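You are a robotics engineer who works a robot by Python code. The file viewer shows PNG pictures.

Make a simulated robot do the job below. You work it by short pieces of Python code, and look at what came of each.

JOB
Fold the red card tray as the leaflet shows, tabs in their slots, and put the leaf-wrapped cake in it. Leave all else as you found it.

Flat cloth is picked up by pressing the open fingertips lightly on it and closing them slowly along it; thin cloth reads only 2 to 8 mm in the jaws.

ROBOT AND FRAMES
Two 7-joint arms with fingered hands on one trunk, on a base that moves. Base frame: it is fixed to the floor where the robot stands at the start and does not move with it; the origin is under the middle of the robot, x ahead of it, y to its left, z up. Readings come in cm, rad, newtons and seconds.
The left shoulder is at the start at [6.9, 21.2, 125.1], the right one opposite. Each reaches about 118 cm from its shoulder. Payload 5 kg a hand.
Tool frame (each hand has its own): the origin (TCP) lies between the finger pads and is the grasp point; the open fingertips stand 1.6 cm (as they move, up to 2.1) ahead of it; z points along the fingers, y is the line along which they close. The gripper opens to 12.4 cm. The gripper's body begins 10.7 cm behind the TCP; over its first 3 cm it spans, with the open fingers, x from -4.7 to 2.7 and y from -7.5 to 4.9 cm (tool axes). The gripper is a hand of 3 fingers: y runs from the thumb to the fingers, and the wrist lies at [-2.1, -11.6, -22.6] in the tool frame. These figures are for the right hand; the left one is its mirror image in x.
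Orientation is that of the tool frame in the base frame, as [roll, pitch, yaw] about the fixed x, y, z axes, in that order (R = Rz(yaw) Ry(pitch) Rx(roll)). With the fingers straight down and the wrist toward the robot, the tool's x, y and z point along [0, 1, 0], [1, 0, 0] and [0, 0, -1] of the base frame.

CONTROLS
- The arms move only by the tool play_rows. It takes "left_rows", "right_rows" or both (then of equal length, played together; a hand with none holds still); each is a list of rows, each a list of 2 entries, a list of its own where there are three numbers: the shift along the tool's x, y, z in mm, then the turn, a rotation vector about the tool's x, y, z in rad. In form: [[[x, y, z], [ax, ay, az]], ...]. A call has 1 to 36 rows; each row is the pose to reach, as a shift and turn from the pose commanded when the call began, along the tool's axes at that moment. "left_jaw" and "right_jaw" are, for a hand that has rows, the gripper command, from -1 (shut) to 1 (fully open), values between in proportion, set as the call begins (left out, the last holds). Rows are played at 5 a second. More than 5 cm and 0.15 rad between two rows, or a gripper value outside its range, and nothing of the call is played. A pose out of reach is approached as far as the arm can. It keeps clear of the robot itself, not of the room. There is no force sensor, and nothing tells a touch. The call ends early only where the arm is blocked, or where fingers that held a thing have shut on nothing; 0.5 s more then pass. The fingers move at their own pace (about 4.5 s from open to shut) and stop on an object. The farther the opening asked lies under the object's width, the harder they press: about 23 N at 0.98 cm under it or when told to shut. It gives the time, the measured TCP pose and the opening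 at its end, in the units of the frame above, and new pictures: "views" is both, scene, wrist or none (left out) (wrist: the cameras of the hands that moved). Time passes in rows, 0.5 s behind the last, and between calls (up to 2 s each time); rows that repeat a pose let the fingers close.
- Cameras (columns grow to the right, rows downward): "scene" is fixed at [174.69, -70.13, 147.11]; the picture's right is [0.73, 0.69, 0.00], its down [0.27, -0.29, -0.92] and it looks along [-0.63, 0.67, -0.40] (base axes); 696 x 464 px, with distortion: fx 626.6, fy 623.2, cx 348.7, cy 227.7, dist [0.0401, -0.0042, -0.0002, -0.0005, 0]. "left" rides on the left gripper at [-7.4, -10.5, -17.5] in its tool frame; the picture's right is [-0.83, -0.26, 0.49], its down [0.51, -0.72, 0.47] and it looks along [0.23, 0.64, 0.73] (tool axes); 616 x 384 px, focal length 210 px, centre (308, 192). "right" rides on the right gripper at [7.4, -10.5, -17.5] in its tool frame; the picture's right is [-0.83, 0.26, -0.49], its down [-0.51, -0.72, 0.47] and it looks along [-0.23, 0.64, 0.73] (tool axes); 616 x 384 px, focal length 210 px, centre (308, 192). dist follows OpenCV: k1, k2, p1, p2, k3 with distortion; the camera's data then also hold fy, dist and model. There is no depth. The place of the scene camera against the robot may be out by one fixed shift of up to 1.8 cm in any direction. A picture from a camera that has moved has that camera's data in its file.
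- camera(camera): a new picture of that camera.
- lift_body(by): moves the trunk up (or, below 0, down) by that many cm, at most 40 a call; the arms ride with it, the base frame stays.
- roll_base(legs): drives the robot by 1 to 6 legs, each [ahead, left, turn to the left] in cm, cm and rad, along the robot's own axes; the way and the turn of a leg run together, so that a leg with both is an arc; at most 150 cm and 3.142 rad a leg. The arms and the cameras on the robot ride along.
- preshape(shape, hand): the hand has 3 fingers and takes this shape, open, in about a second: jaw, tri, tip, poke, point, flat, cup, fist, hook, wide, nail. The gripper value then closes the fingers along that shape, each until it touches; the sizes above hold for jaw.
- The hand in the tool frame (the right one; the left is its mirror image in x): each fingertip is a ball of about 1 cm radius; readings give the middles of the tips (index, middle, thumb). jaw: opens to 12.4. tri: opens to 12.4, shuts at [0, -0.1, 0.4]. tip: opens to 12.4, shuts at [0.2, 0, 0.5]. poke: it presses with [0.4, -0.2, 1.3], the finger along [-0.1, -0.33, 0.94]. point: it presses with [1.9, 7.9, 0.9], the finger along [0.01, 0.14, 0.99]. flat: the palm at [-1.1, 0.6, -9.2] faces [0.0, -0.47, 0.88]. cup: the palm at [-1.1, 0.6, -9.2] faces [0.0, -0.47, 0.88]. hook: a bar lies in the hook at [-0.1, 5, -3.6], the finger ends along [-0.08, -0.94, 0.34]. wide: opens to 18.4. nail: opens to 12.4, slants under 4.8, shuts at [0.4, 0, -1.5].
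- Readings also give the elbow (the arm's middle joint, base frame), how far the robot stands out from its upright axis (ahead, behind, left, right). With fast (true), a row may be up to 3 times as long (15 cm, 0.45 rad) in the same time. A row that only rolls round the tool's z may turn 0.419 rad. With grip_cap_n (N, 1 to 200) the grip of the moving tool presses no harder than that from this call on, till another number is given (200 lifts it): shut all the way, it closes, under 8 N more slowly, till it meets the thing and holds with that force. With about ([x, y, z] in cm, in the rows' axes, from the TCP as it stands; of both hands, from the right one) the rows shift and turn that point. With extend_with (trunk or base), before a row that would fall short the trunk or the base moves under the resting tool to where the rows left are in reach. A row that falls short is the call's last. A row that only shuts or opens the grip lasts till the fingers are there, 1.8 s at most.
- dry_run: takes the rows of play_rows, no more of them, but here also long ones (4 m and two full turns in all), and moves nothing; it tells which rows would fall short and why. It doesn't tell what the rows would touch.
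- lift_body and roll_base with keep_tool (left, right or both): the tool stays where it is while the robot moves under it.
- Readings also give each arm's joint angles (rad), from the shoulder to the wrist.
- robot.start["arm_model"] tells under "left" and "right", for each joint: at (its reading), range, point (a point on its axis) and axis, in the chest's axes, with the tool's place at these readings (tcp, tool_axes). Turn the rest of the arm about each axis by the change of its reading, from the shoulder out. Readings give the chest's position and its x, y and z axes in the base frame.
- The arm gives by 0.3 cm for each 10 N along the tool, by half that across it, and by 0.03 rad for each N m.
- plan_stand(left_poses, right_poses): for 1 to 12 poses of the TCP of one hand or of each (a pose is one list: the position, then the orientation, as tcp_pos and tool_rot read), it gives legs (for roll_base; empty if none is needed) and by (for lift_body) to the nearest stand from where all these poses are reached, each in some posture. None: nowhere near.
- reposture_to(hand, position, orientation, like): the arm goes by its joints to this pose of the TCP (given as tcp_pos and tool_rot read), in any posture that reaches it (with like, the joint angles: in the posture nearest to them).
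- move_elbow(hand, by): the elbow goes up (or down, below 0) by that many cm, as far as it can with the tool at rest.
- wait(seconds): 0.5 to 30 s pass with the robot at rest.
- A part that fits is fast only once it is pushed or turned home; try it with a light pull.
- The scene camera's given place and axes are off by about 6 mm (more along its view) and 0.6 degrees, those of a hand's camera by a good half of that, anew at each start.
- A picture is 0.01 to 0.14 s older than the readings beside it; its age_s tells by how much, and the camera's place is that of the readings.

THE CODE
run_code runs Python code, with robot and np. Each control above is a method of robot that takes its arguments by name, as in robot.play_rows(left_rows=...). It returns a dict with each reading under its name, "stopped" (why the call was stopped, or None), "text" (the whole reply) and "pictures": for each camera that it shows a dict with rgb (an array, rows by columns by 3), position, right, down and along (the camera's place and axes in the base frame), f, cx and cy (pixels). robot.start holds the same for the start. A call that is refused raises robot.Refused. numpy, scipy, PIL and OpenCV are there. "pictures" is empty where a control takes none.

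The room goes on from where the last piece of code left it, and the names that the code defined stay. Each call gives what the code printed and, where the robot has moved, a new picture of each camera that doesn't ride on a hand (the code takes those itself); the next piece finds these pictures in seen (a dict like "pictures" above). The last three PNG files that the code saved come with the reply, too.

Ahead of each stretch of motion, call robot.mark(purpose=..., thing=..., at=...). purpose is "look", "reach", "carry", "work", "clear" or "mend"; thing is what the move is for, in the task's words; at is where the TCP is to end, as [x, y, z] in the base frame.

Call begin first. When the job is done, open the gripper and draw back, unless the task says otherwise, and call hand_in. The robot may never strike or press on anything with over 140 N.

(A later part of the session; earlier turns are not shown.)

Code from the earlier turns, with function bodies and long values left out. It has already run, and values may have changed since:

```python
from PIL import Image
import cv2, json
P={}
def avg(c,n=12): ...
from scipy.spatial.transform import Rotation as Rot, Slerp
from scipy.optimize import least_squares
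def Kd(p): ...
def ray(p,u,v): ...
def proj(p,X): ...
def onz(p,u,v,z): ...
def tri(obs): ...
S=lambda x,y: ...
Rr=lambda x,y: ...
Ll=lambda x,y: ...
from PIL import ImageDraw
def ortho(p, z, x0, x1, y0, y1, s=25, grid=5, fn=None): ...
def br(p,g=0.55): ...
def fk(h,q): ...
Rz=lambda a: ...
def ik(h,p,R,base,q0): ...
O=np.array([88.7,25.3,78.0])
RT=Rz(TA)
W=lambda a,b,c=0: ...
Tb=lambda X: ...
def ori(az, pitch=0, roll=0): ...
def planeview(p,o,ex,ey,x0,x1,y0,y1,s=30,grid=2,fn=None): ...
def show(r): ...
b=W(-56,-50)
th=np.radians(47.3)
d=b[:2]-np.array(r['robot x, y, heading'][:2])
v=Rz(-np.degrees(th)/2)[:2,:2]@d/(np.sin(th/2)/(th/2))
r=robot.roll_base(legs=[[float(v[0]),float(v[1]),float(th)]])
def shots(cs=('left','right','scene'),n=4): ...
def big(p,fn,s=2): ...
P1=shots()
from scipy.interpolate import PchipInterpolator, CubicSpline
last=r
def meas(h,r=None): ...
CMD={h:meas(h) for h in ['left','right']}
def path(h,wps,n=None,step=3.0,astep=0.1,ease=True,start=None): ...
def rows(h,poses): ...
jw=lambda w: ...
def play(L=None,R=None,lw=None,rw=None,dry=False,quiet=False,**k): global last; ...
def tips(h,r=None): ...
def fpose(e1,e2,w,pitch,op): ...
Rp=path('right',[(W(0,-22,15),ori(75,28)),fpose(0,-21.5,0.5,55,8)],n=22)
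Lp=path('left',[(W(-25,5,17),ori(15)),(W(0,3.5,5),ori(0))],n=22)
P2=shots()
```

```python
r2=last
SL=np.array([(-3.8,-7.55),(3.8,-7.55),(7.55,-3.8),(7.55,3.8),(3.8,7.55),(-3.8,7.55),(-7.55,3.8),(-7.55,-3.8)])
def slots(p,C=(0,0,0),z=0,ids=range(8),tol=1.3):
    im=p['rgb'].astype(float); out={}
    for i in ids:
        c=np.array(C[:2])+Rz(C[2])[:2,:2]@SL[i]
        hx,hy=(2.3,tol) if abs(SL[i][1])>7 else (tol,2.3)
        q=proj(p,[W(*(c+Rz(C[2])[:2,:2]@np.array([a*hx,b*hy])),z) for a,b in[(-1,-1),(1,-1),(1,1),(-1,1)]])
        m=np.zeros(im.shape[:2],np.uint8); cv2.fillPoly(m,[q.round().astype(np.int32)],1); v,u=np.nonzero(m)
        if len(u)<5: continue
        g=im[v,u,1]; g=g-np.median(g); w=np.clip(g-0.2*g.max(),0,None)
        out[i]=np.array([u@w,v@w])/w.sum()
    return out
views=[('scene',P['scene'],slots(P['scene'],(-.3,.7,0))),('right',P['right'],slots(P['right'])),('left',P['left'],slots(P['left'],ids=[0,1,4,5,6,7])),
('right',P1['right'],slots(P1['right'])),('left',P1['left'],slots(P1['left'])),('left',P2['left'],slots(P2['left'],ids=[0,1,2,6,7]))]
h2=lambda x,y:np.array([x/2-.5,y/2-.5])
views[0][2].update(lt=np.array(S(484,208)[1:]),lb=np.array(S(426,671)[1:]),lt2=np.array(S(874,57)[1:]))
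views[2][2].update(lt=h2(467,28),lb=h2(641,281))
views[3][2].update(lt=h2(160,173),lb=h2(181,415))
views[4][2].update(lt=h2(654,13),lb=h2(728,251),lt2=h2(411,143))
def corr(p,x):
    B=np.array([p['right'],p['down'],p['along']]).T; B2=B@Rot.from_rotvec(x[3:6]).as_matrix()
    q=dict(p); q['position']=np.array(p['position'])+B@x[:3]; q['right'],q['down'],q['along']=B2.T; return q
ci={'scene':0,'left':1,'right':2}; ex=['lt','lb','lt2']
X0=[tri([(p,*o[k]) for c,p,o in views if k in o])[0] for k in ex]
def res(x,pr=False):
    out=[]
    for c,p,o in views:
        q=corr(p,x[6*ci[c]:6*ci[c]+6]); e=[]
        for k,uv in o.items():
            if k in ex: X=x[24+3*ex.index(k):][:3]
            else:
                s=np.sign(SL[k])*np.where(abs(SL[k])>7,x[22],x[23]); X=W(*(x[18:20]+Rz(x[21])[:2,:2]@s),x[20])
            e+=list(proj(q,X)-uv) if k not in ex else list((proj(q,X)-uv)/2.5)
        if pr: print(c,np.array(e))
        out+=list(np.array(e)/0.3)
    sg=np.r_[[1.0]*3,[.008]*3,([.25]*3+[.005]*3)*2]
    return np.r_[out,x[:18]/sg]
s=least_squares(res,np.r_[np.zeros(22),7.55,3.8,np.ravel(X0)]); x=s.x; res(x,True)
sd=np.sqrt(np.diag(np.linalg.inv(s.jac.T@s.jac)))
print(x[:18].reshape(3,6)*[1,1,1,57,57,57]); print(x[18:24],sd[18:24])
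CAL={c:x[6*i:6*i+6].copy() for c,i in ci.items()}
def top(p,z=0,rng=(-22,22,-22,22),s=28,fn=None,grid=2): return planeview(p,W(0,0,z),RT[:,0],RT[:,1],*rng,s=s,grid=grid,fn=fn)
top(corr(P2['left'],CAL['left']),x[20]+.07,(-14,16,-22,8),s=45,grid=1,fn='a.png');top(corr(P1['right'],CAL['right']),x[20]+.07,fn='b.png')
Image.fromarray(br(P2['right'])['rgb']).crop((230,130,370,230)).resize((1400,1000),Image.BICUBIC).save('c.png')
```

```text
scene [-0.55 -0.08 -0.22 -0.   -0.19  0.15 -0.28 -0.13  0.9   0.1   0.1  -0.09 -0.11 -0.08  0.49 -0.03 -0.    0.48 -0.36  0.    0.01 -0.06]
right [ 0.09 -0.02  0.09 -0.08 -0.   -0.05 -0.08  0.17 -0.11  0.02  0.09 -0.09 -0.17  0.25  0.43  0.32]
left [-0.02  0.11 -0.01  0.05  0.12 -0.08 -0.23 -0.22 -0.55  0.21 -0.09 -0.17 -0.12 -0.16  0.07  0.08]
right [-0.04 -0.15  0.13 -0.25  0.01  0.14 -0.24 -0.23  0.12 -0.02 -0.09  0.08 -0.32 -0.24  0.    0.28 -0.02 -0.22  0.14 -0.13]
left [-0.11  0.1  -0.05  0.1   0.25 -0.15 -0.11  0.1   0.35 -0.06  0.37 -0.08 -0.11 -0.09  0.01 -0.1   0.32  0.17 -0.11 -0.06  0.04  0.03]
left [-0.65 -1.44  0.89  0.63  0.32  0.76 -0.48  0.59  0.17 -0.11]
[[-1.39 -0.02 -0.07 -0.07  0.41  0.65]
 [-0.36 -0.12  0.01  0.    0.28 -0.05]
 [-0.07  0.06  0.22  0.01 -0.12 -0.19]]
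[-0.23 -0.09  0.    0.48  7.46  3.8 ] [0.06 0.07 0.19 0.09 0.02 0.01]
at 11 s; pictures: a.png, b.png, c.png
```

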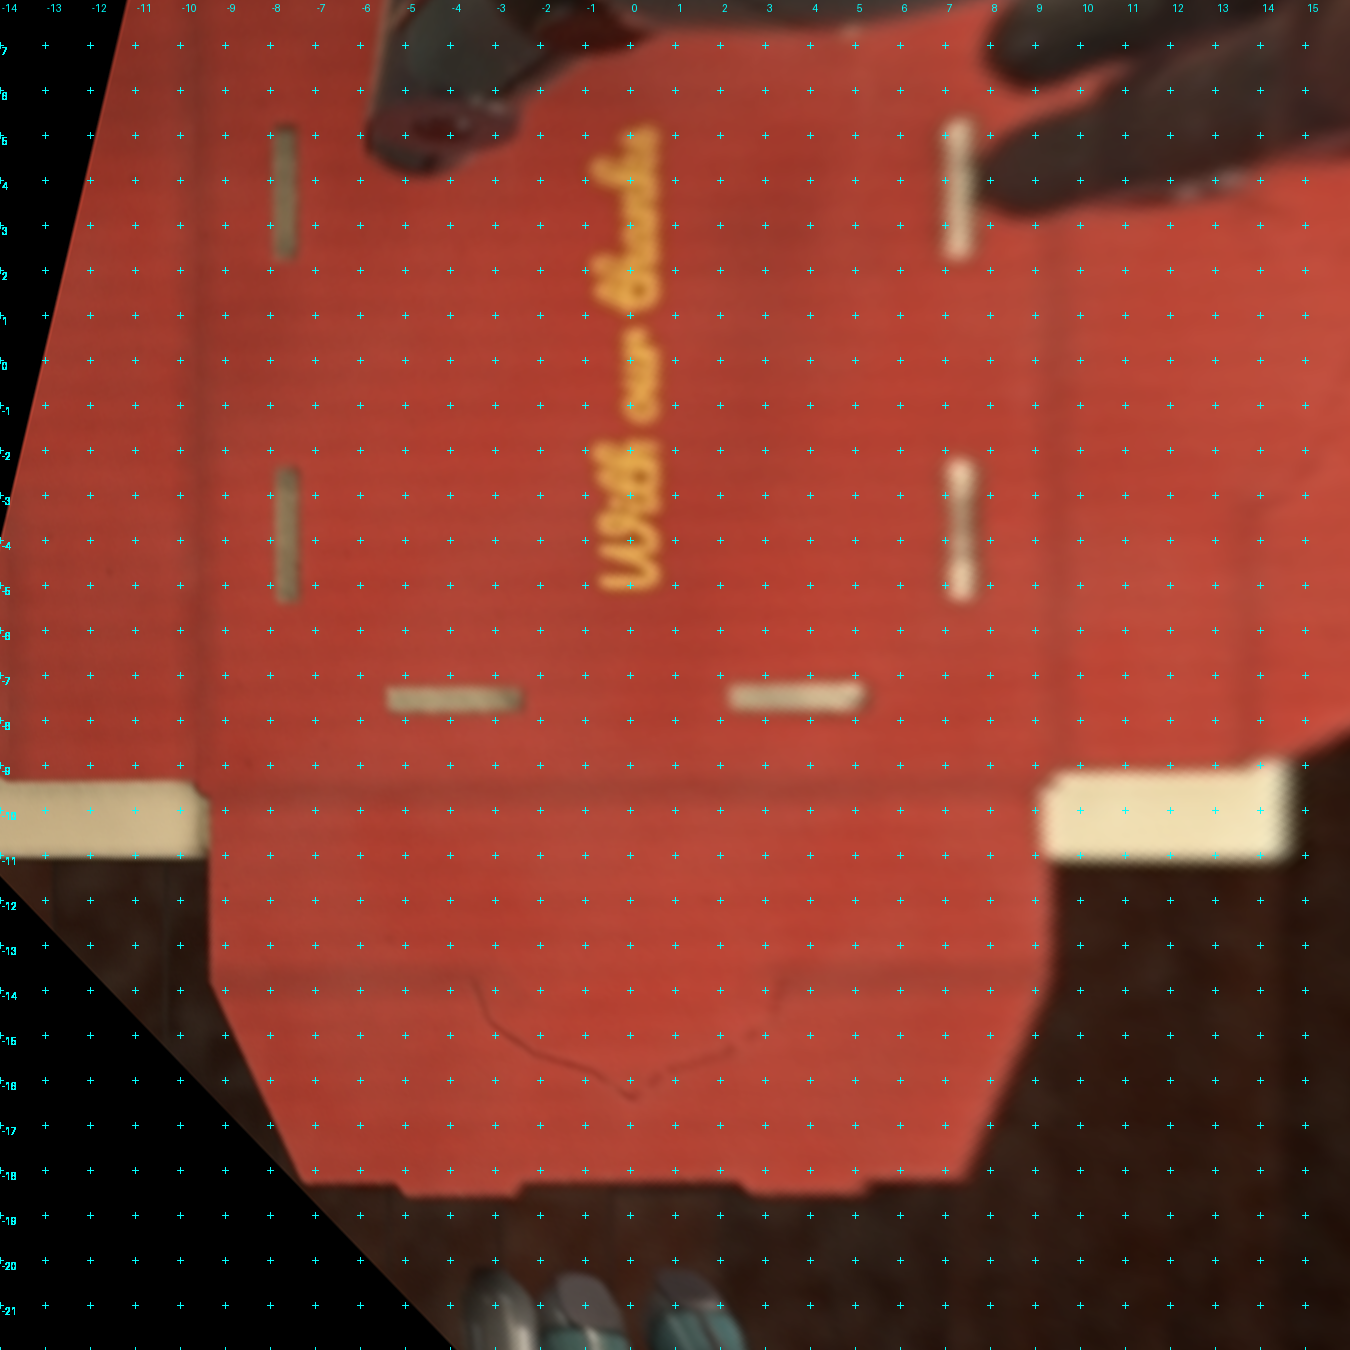

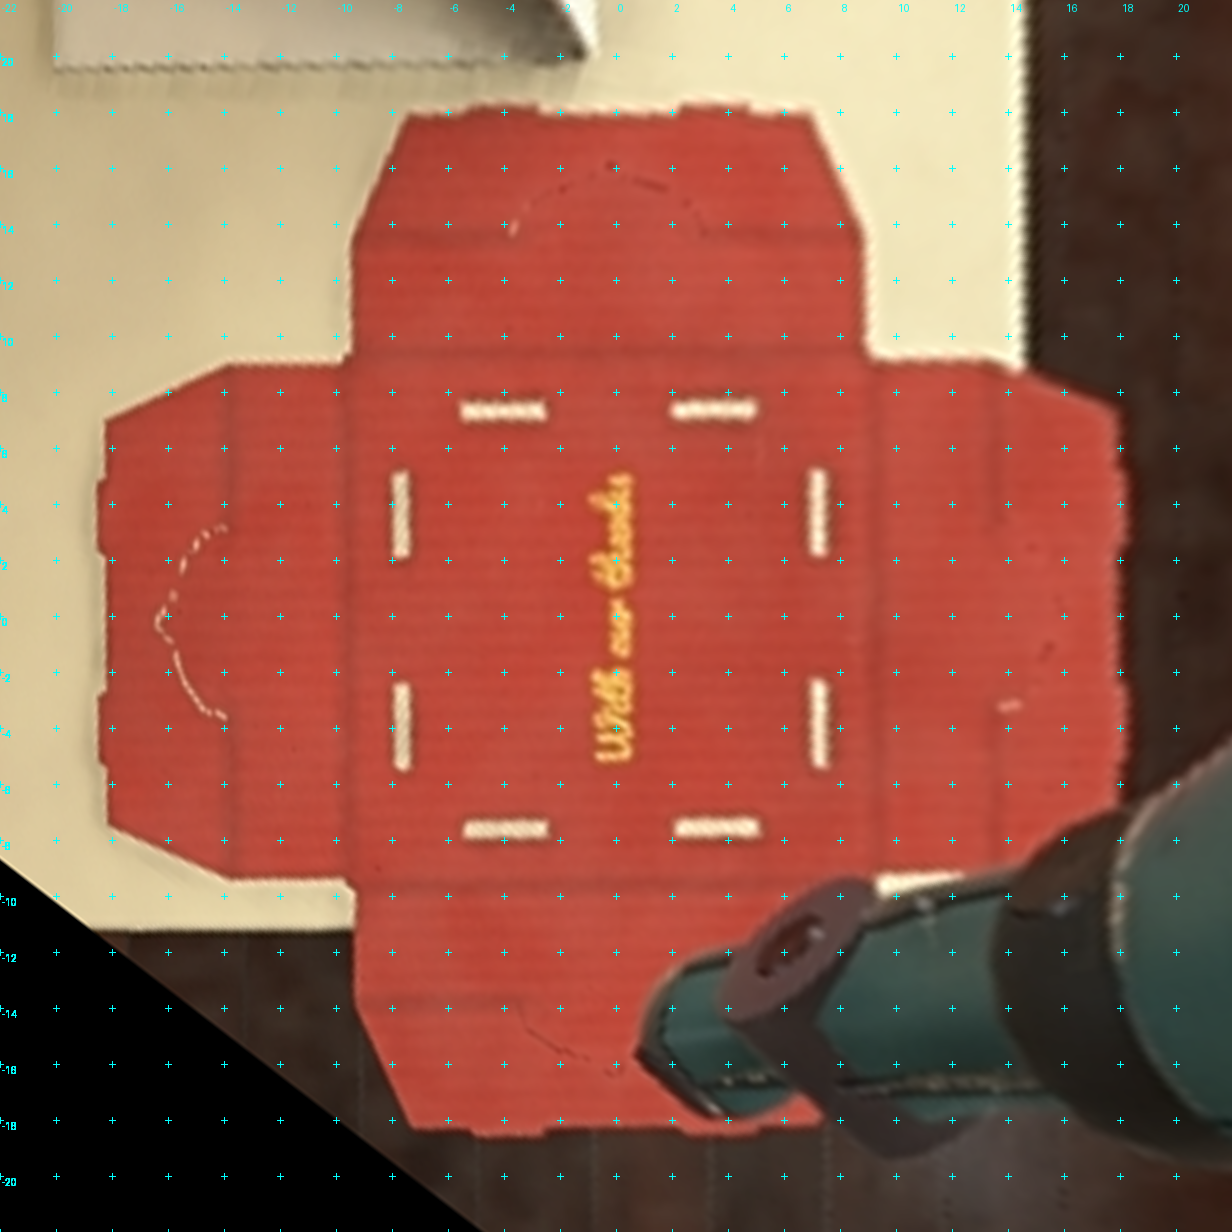

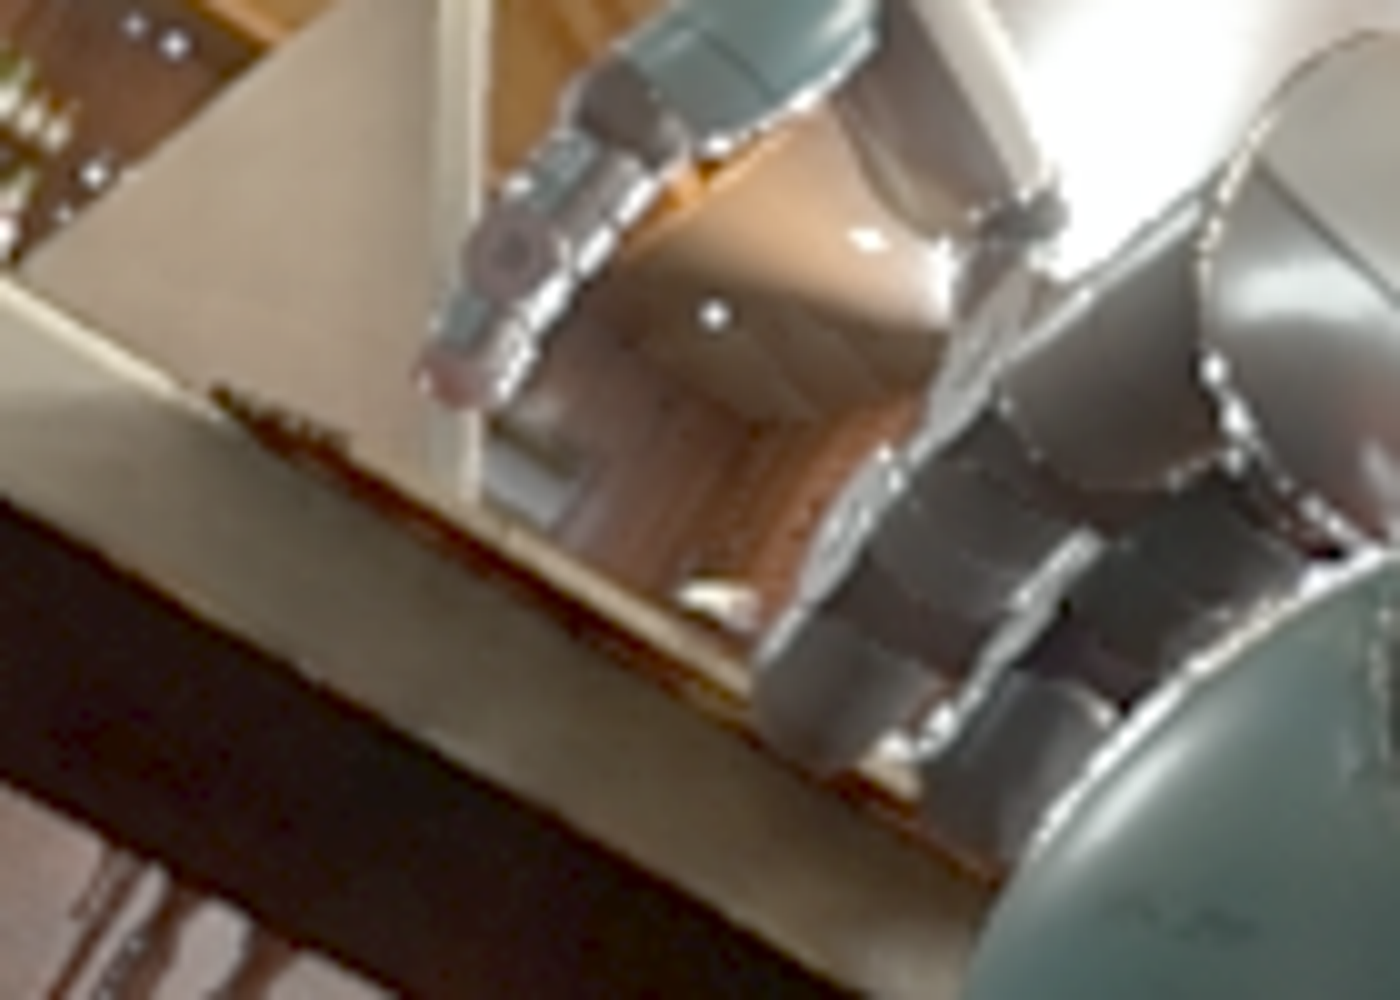

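```python
Rp=path('right',[fpose(0,-20,-2.0,58,8),fpose(0,-17.9,-2.6,60,8)],n=6)
Lp=path('left',[(W(0,3.5,2.2),ori(0,.8)),(W(0,3.5,1.3),ori(0,.8))],n=6)
robot.mark(purpose='reach',thing='red card tray',at=Rp[-1][0].tolist())
play(Lp,Rp)
OUT=np.array([(-9.3,0),(9.3,0),(9.3,4.2),(3.5,4.2),(3.1,5.2),(2.1,5.9),(0.8,6.3),(0,6.9),(-.8,6.3),(-2.1,5.9),(-3.1,5.2),(-3.5,4.2),(-9.3,4.2)])
INN=np.array([(-9.3,0),(-3.5,0),(-3.1,1),(-2.1,1.7),(-.8,2.1),(0,2.7),(.8,2.1),(2.1,1.7),(3.1,1),(3.5,0),(9.3,0),(7.35,4.55),(5.25,4.55),(5.05,4.83),(2.55,4.83),(2.4,4.55),(-2.4,4.55),(-2.55,4.83),(-5.05,4.83),(-5.25,4.55),(-7.35,4.55)])
CARD=np.array([-0.17,-0.05,0.48]); ZC=0.07
def wall(th,ph,k=0,C=None):
    C=CARD if C is None else C
    a,b=np.radians([th,th+ph]); d1=np.array([0,-np.cos(a),np.sin(a)]); d2=np.array([0,-np.cos(b),np.sin(b)]); o=np.array([0,-9.5,ZC]); ex=np.array([1.,0,0])
    A=o+OUT[:,:1]*ex+OUT[:,1:]*d1; B=o+4.2*d1+INN[:,:1]*ex+INN[:,1:]*d2
    sl=[np.array([(s*2.3,-7.75,ZC),(s*5.3,-7.75,ZC),(s*5.3,-7.18,ZC),(s*2.3,-7.18,ZC)]) for s in(-1,1)]
    return [O+(Q@Rz(C[2]+90*k).T+[C[0],C[1],0])@RT.T for Q in [A,B]+sl]
def zoom(p,c,fn,ctr=(0,-9.5,3),rad=12,polys=(),size=1100,g=0.8):
    q=corr(p,CAL[c]); X=W(*ctr); uv=proj(q,X); rr=int(min(260,rad*q['f']/((X-q['position'])@q['along'])))
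    u0,v0=int(uv[0])-rr,int(uv[1])-rr; u1,v1=u0+2*rr,v0+2*rr; H_,W_=p['rgb'].shape[:2]
    u0,v0,u1,v1=max(u0,0),max(v0,0),min(u1,W_),min(v1,H_); s=max(1,size//(2*rr))
    im=Image.fromarray(br(p,g)['rgb']).crop((u0,v0,u1,v1)).resize(((u1-u0)*s,(v1-v0)*s),Image.BICUBIC); d=ImageDraw.Draw(im)
    for Q in polys:
        t=(proj(q,Q)+.5-[u0,v0])*s; d.line([tuple(a) for a in np.r_[t,t[:1]]],fill=(0,255,255))
    im.save(fn); print(c,'crop',u0,v0,'scale',s)
def look(polys=(),new=True,**k):
    global PP
    if new: PP=shots()
    for c,fn in (('left','a.png'),('right','b.png'),('scene','c.png')):
        try: zoom(PP[c],c,fn,polys=polys,**k)
        except Exception as e: print(c,e)
look(wall(0,0))
```

```text
stopped None t 13.0
left T [0.15 3.43 1.82] err [ 0.15 -0.07  0.52] aerr [ 0.1  0.4 -0.4] w 9.15 elb [-54.49  -3.93  20.96] q [0.831, 0.333, -0.634, 1.379, 0.714, -1.068, -0.201] 
   tips [[-0.84, 5.43, 0.54], [1.51, 5.45, 0.45], [0.0, -5.77, 0.37]] T [[5.58, 2.56, 1.32], [5.61, 4.91, 1.41], [-5.62, 3.47, 1.41]]
right T [ -0.46 -20.91  -6.76] err [-0.11 -0.08 -0.08] aerr [-0.1 -0.1 -0.2] w 8.15 elb [-30.57 -72.11  11.09] q [0.237, 0.255, -0.084, 1.278, 2.215, -0.962, -2.035] 
   tips [[0.85, 4.9, 0.58], [-1.51, 4.98, 0.52], [0.03, -5.08, 0.44]] T [[-1.31, -17.95, -2.81], [1.05, -17.97, -2.71], [-0.49, -23.08, -11.38]]
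left crop 285 14 scale 3
right crop 245 97 scale 7
scene crop 285 231 scale 10
at 13 s; pictures: scene, a.png, b.png, c.png
```

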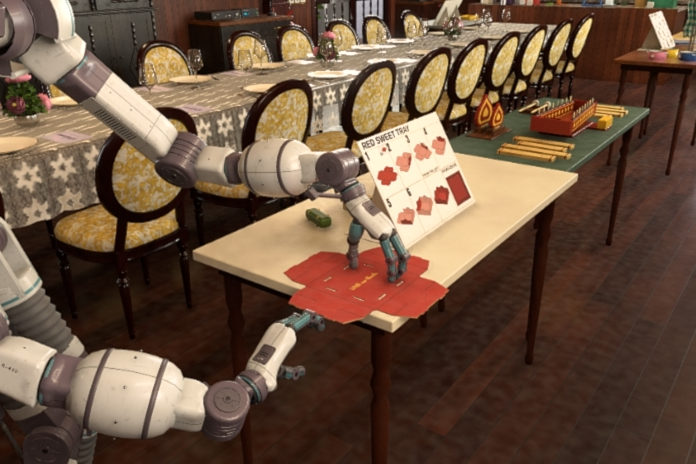

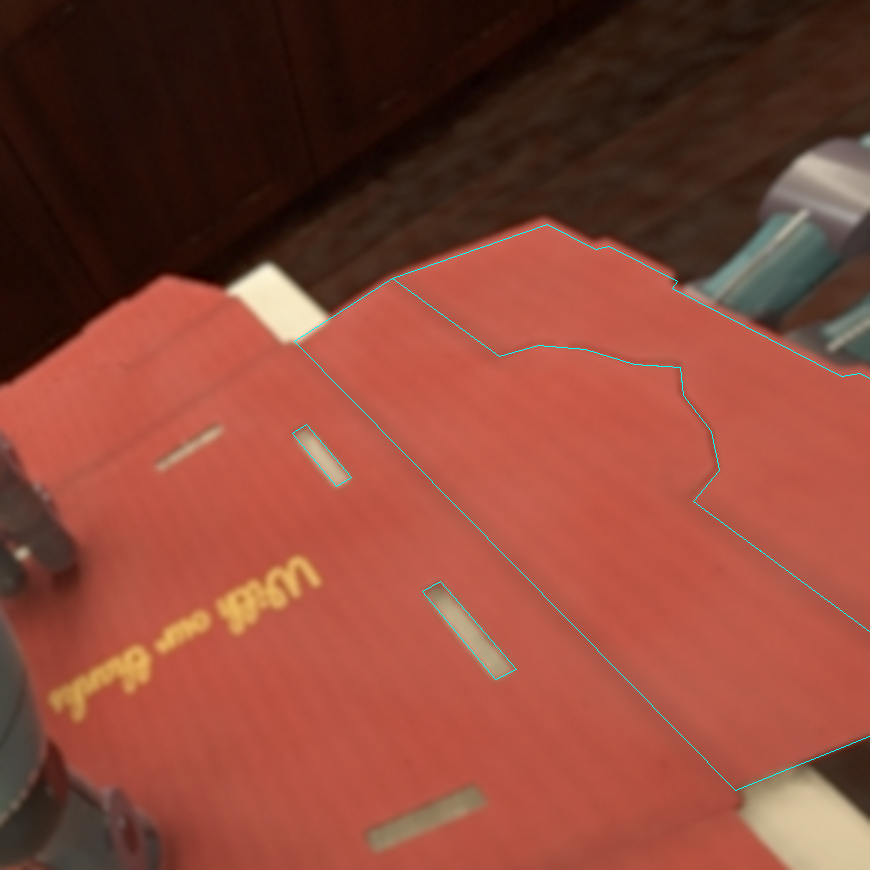

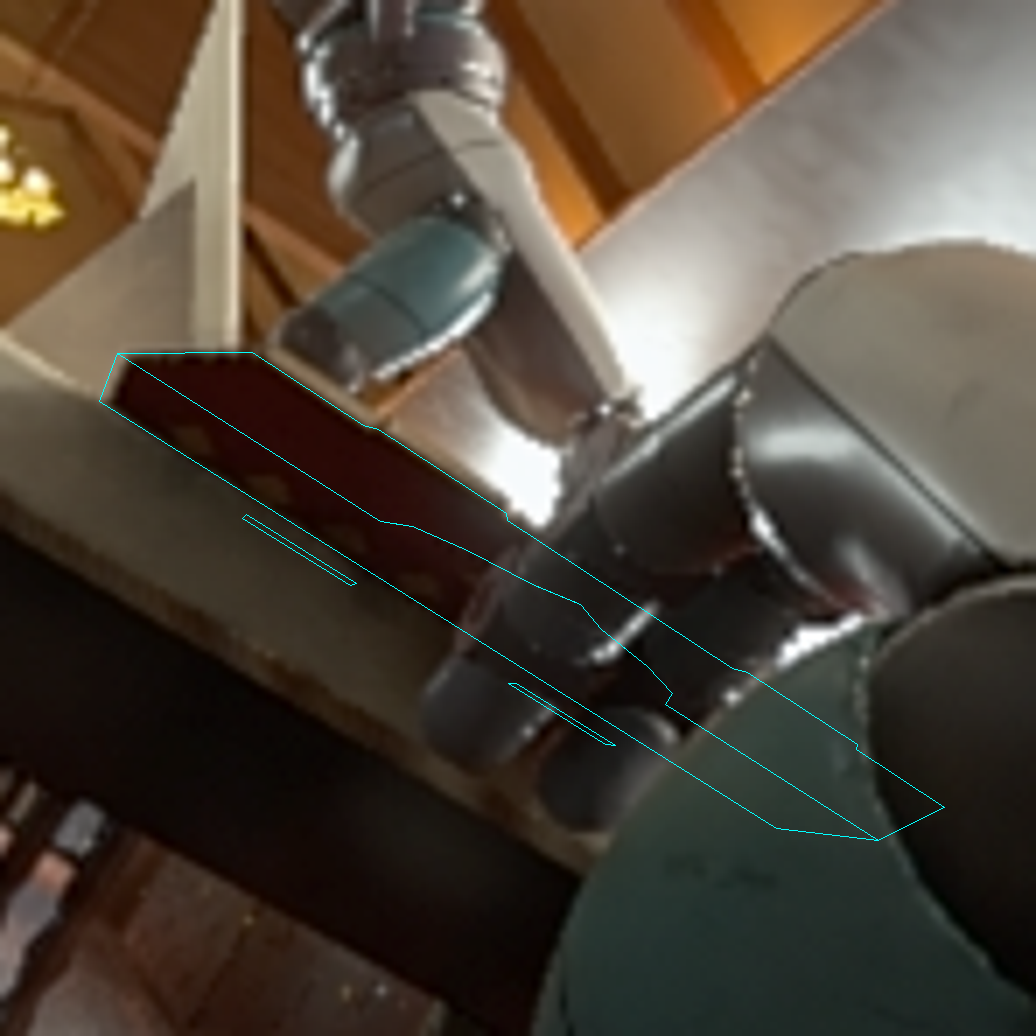

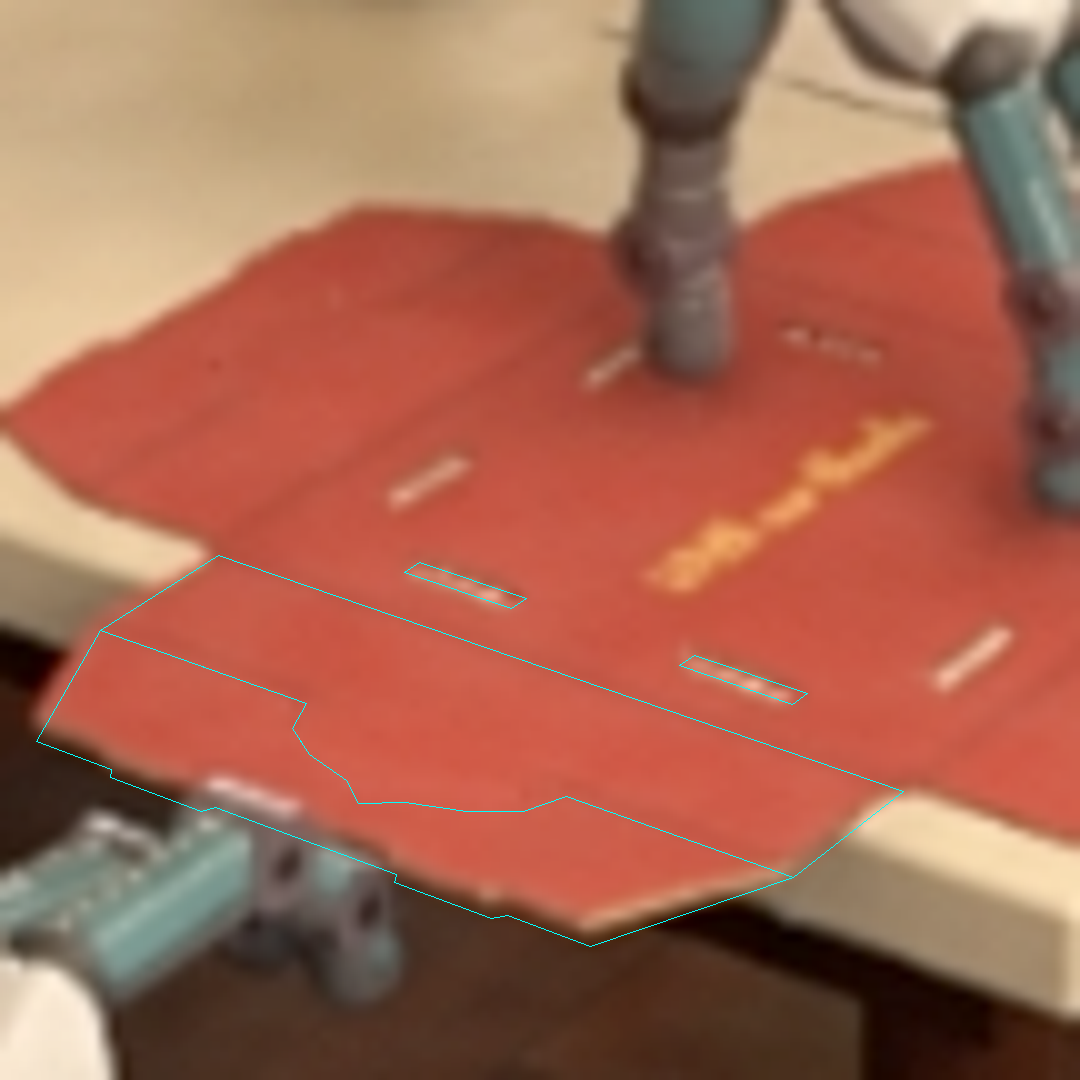

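```python
ZC=0.12
def fp(u,w,pitch,op=8,e=0):
    # finger-tip middle at u (inward of the S crease), w (height), in the card's frame
    R=ori(90+CARD[2],pitch); c=CARD[:2]+Rz(CARD[2])[:2,:2]@np.array([e,-9.5+u])
    return W(c[0],c[1],w)-R@np.array([-0.35,op/2+0.95,0.55]),R
pol=lambda a,r:(-r*np.cos(np.radians(a)),r*np.sin(np.radians(a)))
Rp=path('right',[fp(*pol(a,r_),pt) for a,r_,pt in [(0,8.4,60),(20,8.3,58),(45,8.2,55),(70,8.1,52)]],step=1.5)
robot.mark(purpose='work',thing='red card tray, first wall',at=Rp[-1][0].tolist())
play(R=Rp); look(wall(77,0))
```

```text
stopped None t 15.4
left T [0.15 3.45 1.82] err [ 0.15 -0.05  0.52] aerr [ 0.1  0.4 -0.2] w 8.77 elb [-54.49  -3.93  20.96] q [0.831, 0.333, -0.634, 1.379, 0.712, -1.068, -0.199] 
   tips [[-0.84, 5.43, 0.54], [1.51, 5.45, 0.45], [0.03, -5.48, 0.31]] T [[5.58, 2.59, 1.31], [5.61, 4.94, 1.41], [-5.33, 3.5, 1.47]]
right T [ -0.37 -15.9    4.14] err [ 0.01 -0.1   0.09] aerr [ 0.1 -0.1 -0.2] w 8.19 elb [-24.69 -75.84  13.51] q [0.286, 0.422, -0.279, 1.602, 2.005, -0.625, -1.6] 
   tips [[0.79, 4.76, 0.55], [-1.51, 4.98, 0.52], [0.03, -5.08, 0.44]] T [[-1.18, -12.55, 7.55], [1.11, -12.42, 7.75], [-0.38, -18.68, -0.14]]
left crop 285 14 scale 3
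right crop 205 137 scale 5
scene crop 285 231 scale 10
at 16 s; pictures: scene, a.png, b.png, c.png
```

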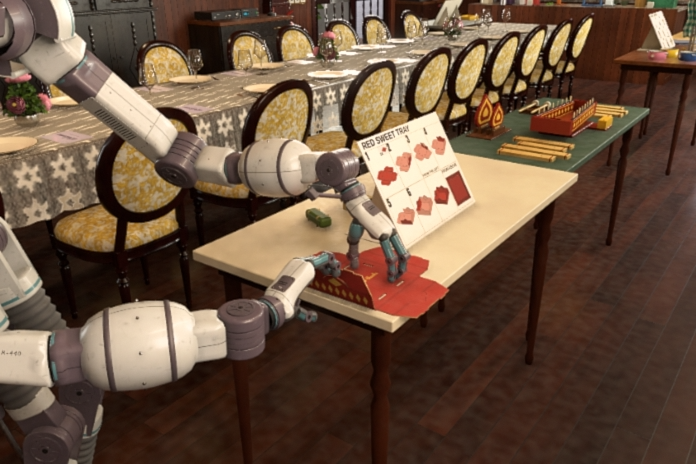

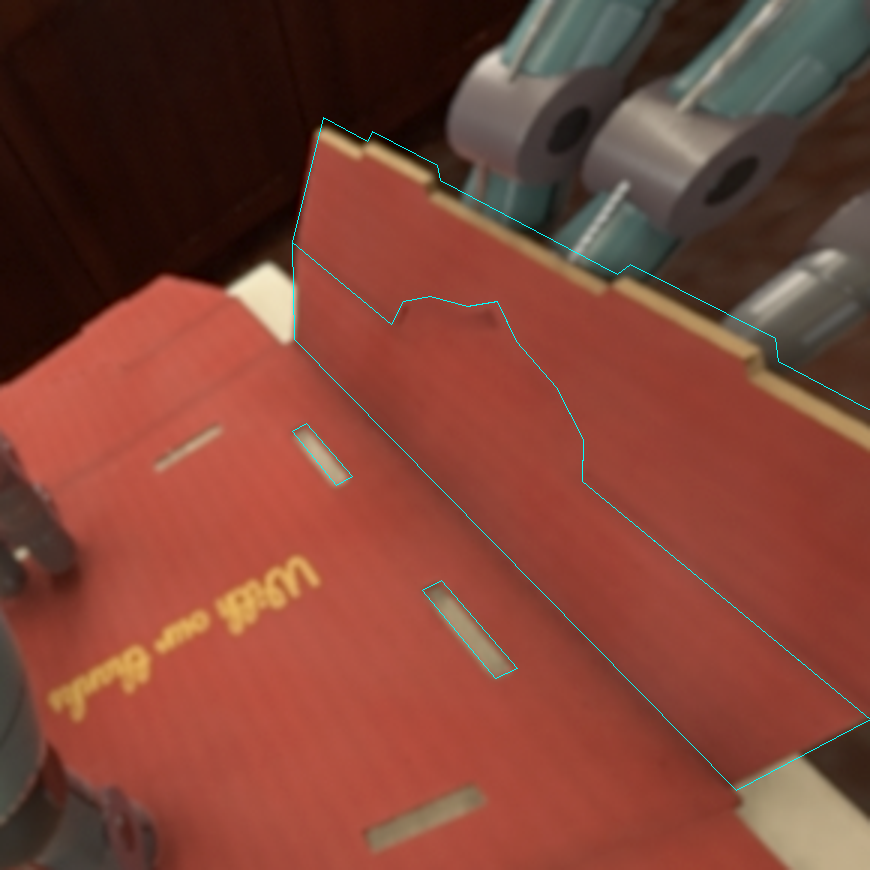

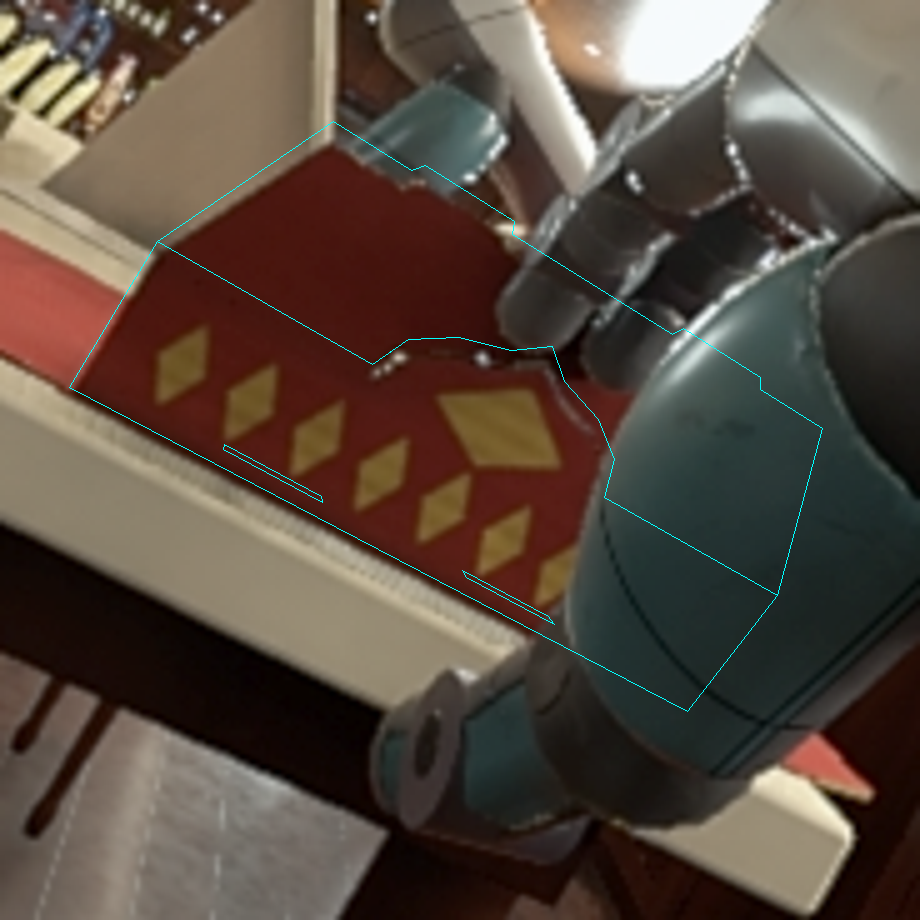

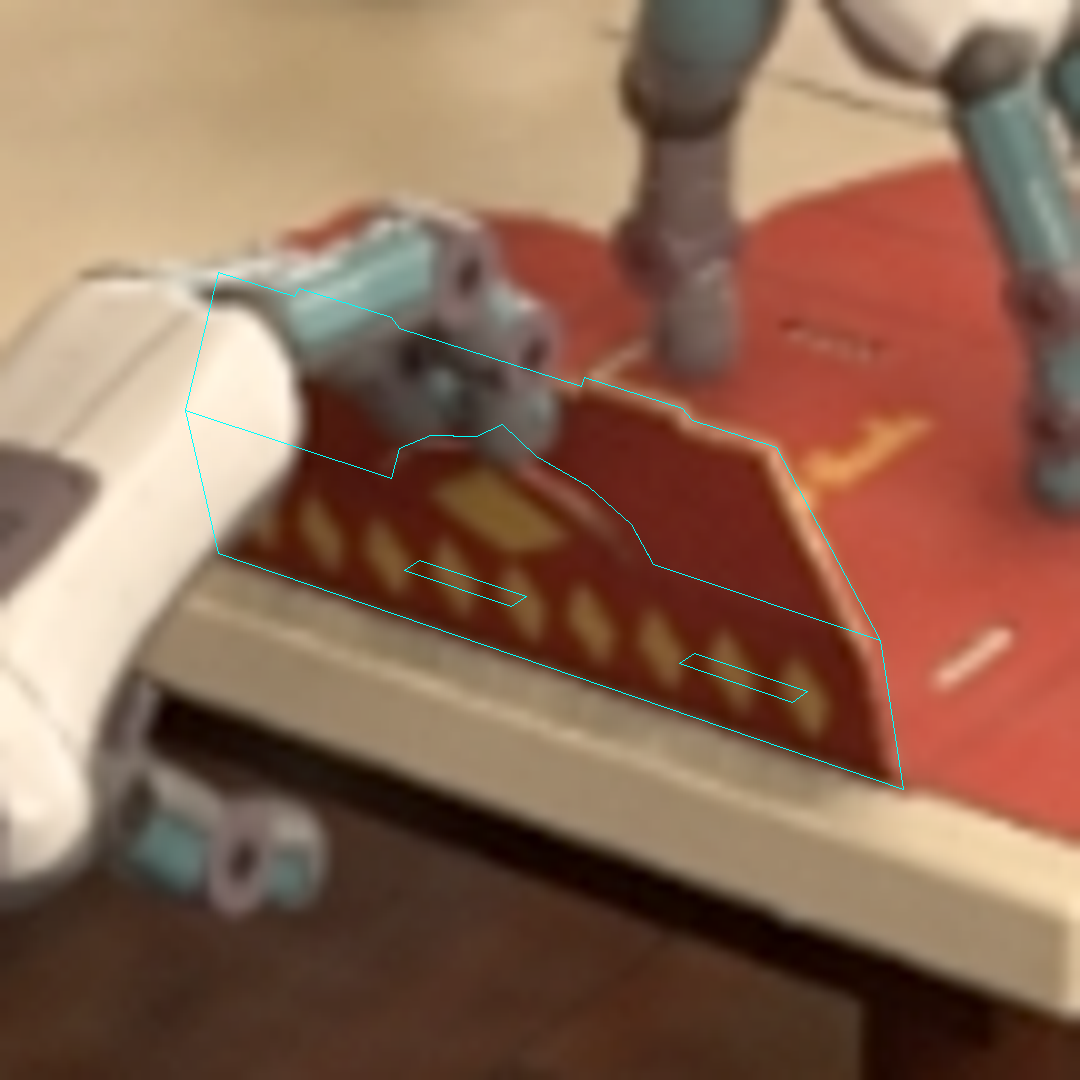

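```python
P3=PP
Rp=path('right',[fp(-1.0,8.05,48),fp(0.9,7.95,44)],step=1.2)
robot.mark(purpose='work',thing='red card tray, first wall',at=Rp[-1][0].tolist())
play(R=Rp); look(wall(100,10))
```

```text
stopped None t 17.6
left T [0.14 3.45 1.82] err [ 0.14 -0.05  0.52] aerr [ 0.1  0.4 -0.2] w 8.77 elb [-54.49  -3.93  20.96] q [0.831, 0.333, -0.634, 1.379, 0.712, -1.068, -0.199] 
   tips [[-0.84, 5.43, 0.54], [1.51, 5.45, 0.45], [0.03, -5.48, 0.31]] T [[5.57, 2.59, 1.31], [5.6, 4.94, 1.41], [-5.34, 3.5, 1.47]]
right T [ -0.33 -12.58   4.87] err [ 0.08  0.02 -0.04] aerr [ 0.2  0.1 -0.2] w 8.31 elb [-18.67 -75.57  16.34] q [0.41, 0.522, -0.473, 1.642, 1.782, -0.469, -1.271] 
   tips [[0.74, 4.99, 0.59], [-1.51, 4.98, 0.52], [0.03, -5.08, 0.44]] T [[-1.09, -8.6, 7.93], [1.16, -8.64, 7.97], [-0.35, -15.91, 1.01]]
left crop 285 14 scale 3
right crop 197 137 scale 5
scene crop 285 231 scale 10
at 18 s; pictures: scene, a.png, b.png, c.png
```

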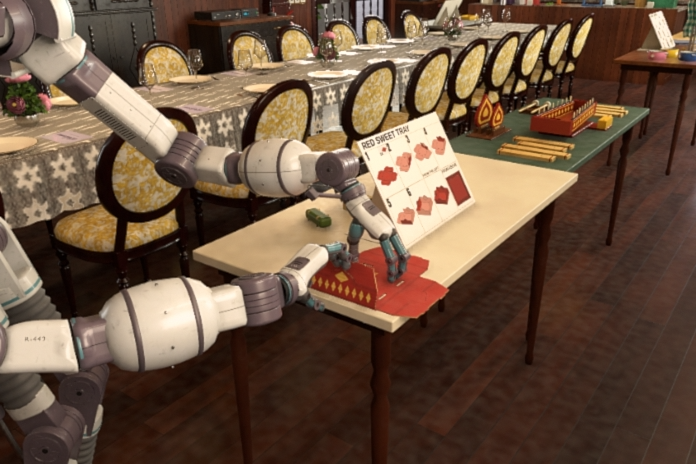

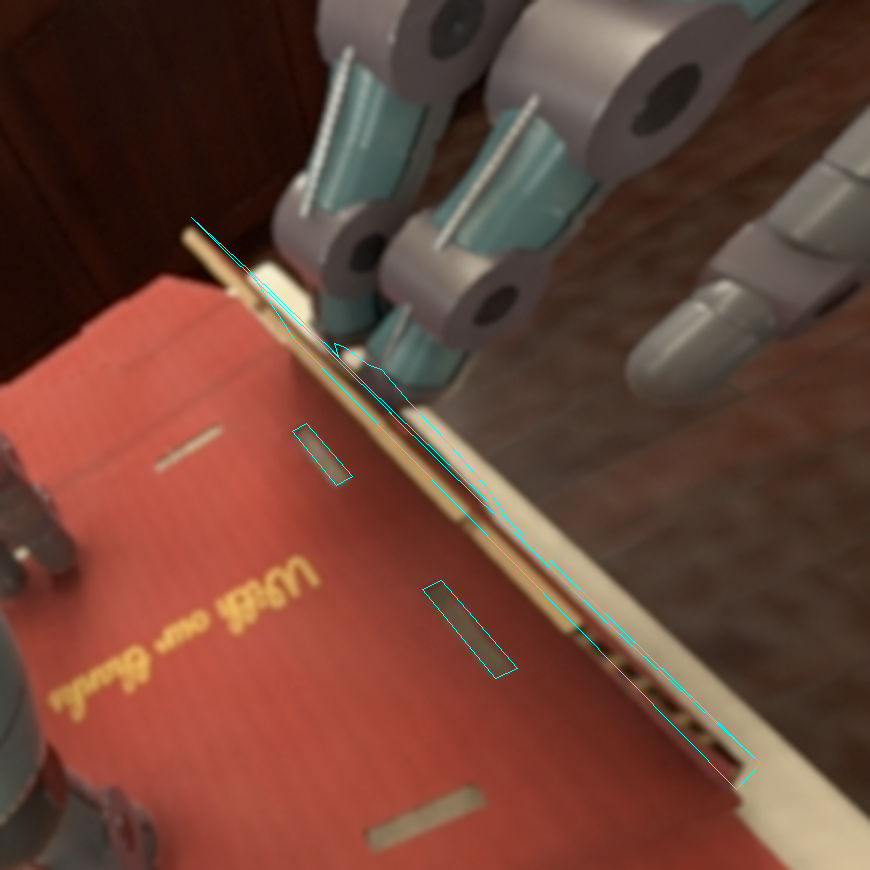

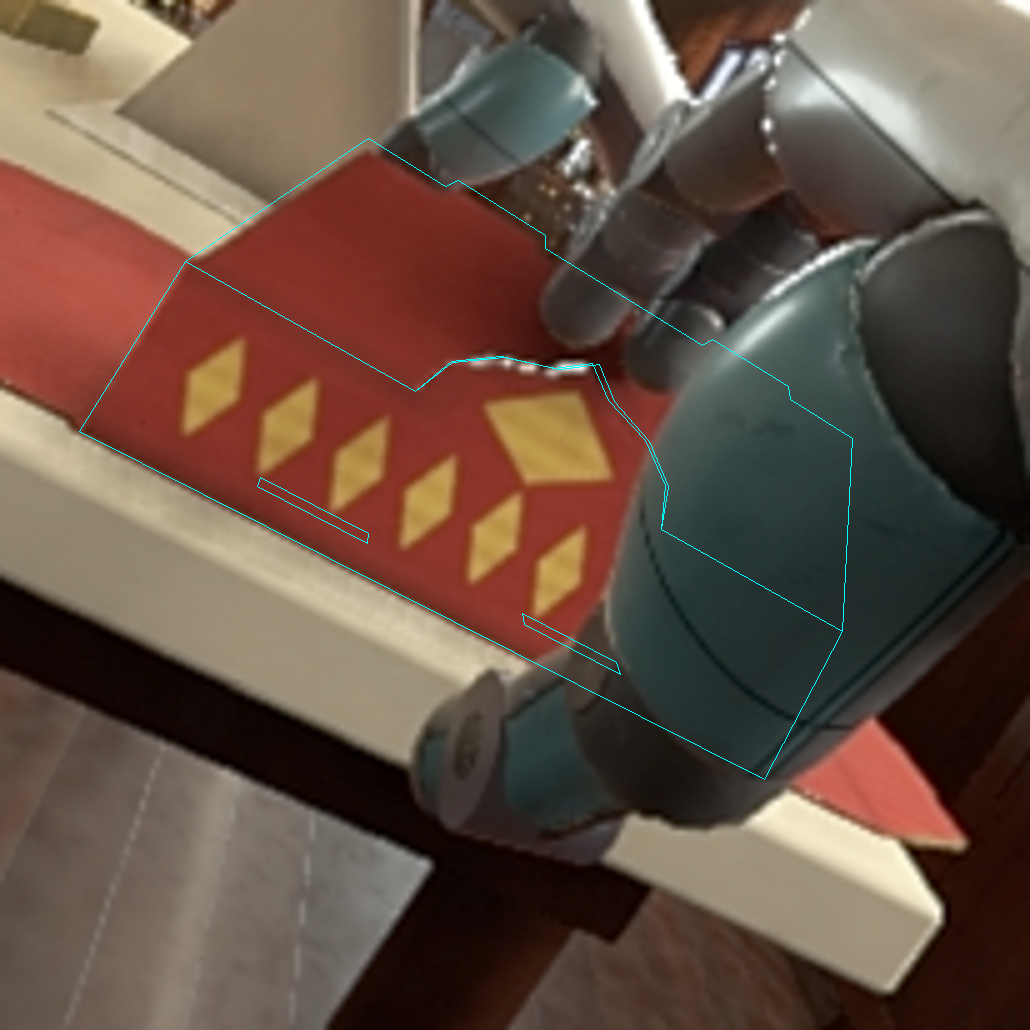

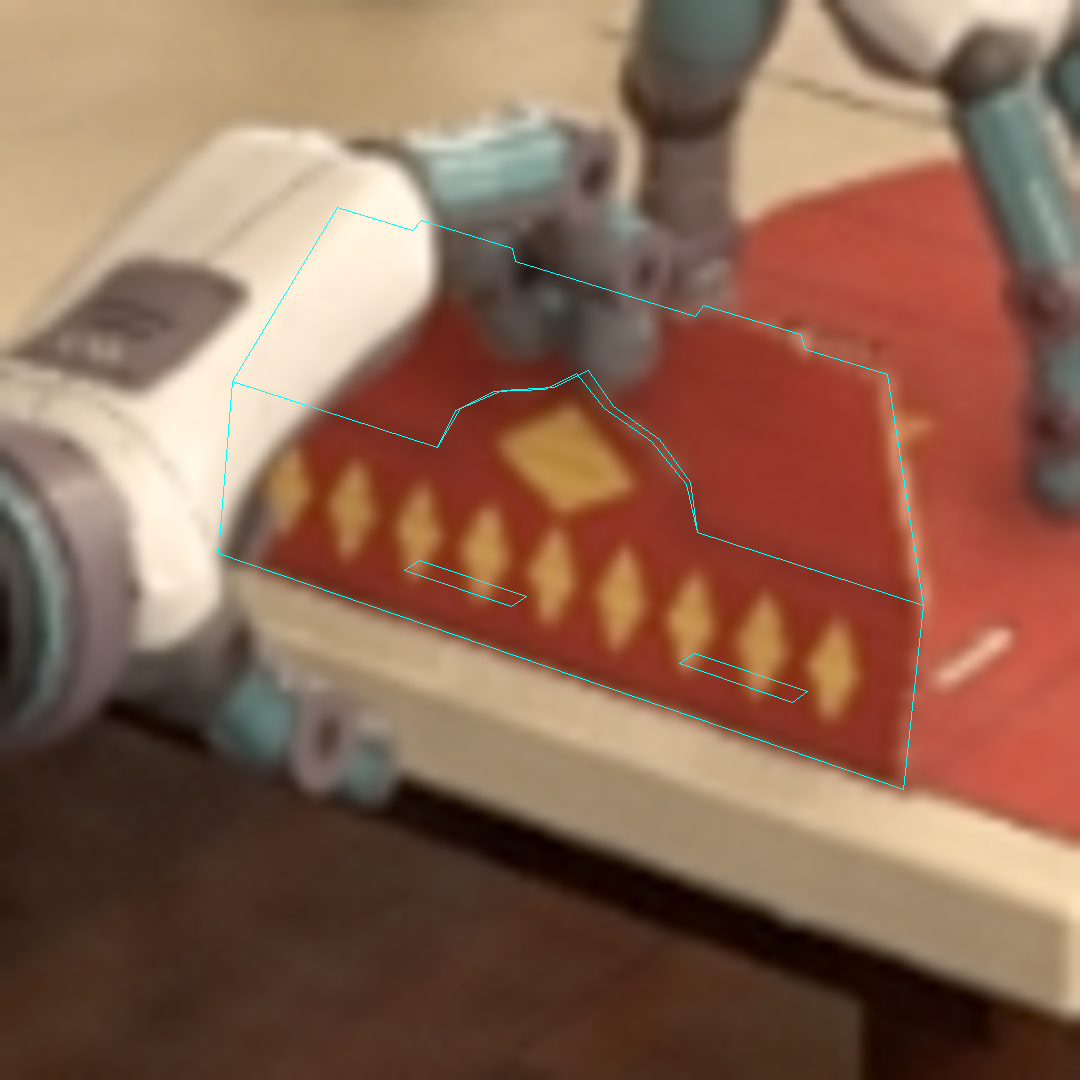

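```python
P4=PP
def pk(Ps,c,x,y,u0,v0,s): return (corr(Ps[c],CAL[c]),x/s+u0-.5,y/s+v0-.5)
def one1(o,e1):
    a,d=ray(*o); a=Tb(a); d=d@RT; return a+d*(e1-a[0])/d[0]
X,e=tri([pk(P4,'left',581,622,285,14,3),pk(P4,'right',373,148,197,137,5)]); print('W top corner',Tb(X),e)
X,e=tri([pk(P4,'left',192,228,285,14,3),pk(P4,'scene',884,378,285,231,10)]); print('E top corner',Tb(X),e)
X,e=tri([pk(P4,'left',755,765,285,14,3),pk(P4,'right',188,266,197,137,5)]); print('W crease',Tb(X),e)
print('E crease',one1(pk(P4,'scene',917,606,285,231,10),9.15))
def circ(c,r=1.0): 
    a=np.linspace(0,2*np.pi,24); return [np.array([W(c[0],c[1]+r*np.cos(t),c[2]+r*np.sin(t)) for t in a]),np.array([W(c[0]+r*np.cos(t),c[1],c[2]+r*np.sin(t)) for t in a]),np.array([W(c[0]+r*np.cos(t),c[1]+r*np.sin(t),c[2]) for t in a])]
balls=lambda h:sum([circ(c) for c in tips(h)],[])
look(balls('right'),new=False,ctr=(0,-8.5,7),rad=7)
```

```text
W top corner [-7.3  -7.15  8.37] [0.05, 0.05]
E top corner [ 7.05 -7.07  8.35] [0.0, 0.0]
W crease [-9.34 -8.84  4.19] [0.04, 0.04]
E crease [ 9.15 -8.94  4.33]
left crop 312 33 scale 5
right crop 259 151 scale 9
scene crop 310 235 scale 17
at 18 s; pictures: a.png, b.png, c.png
```

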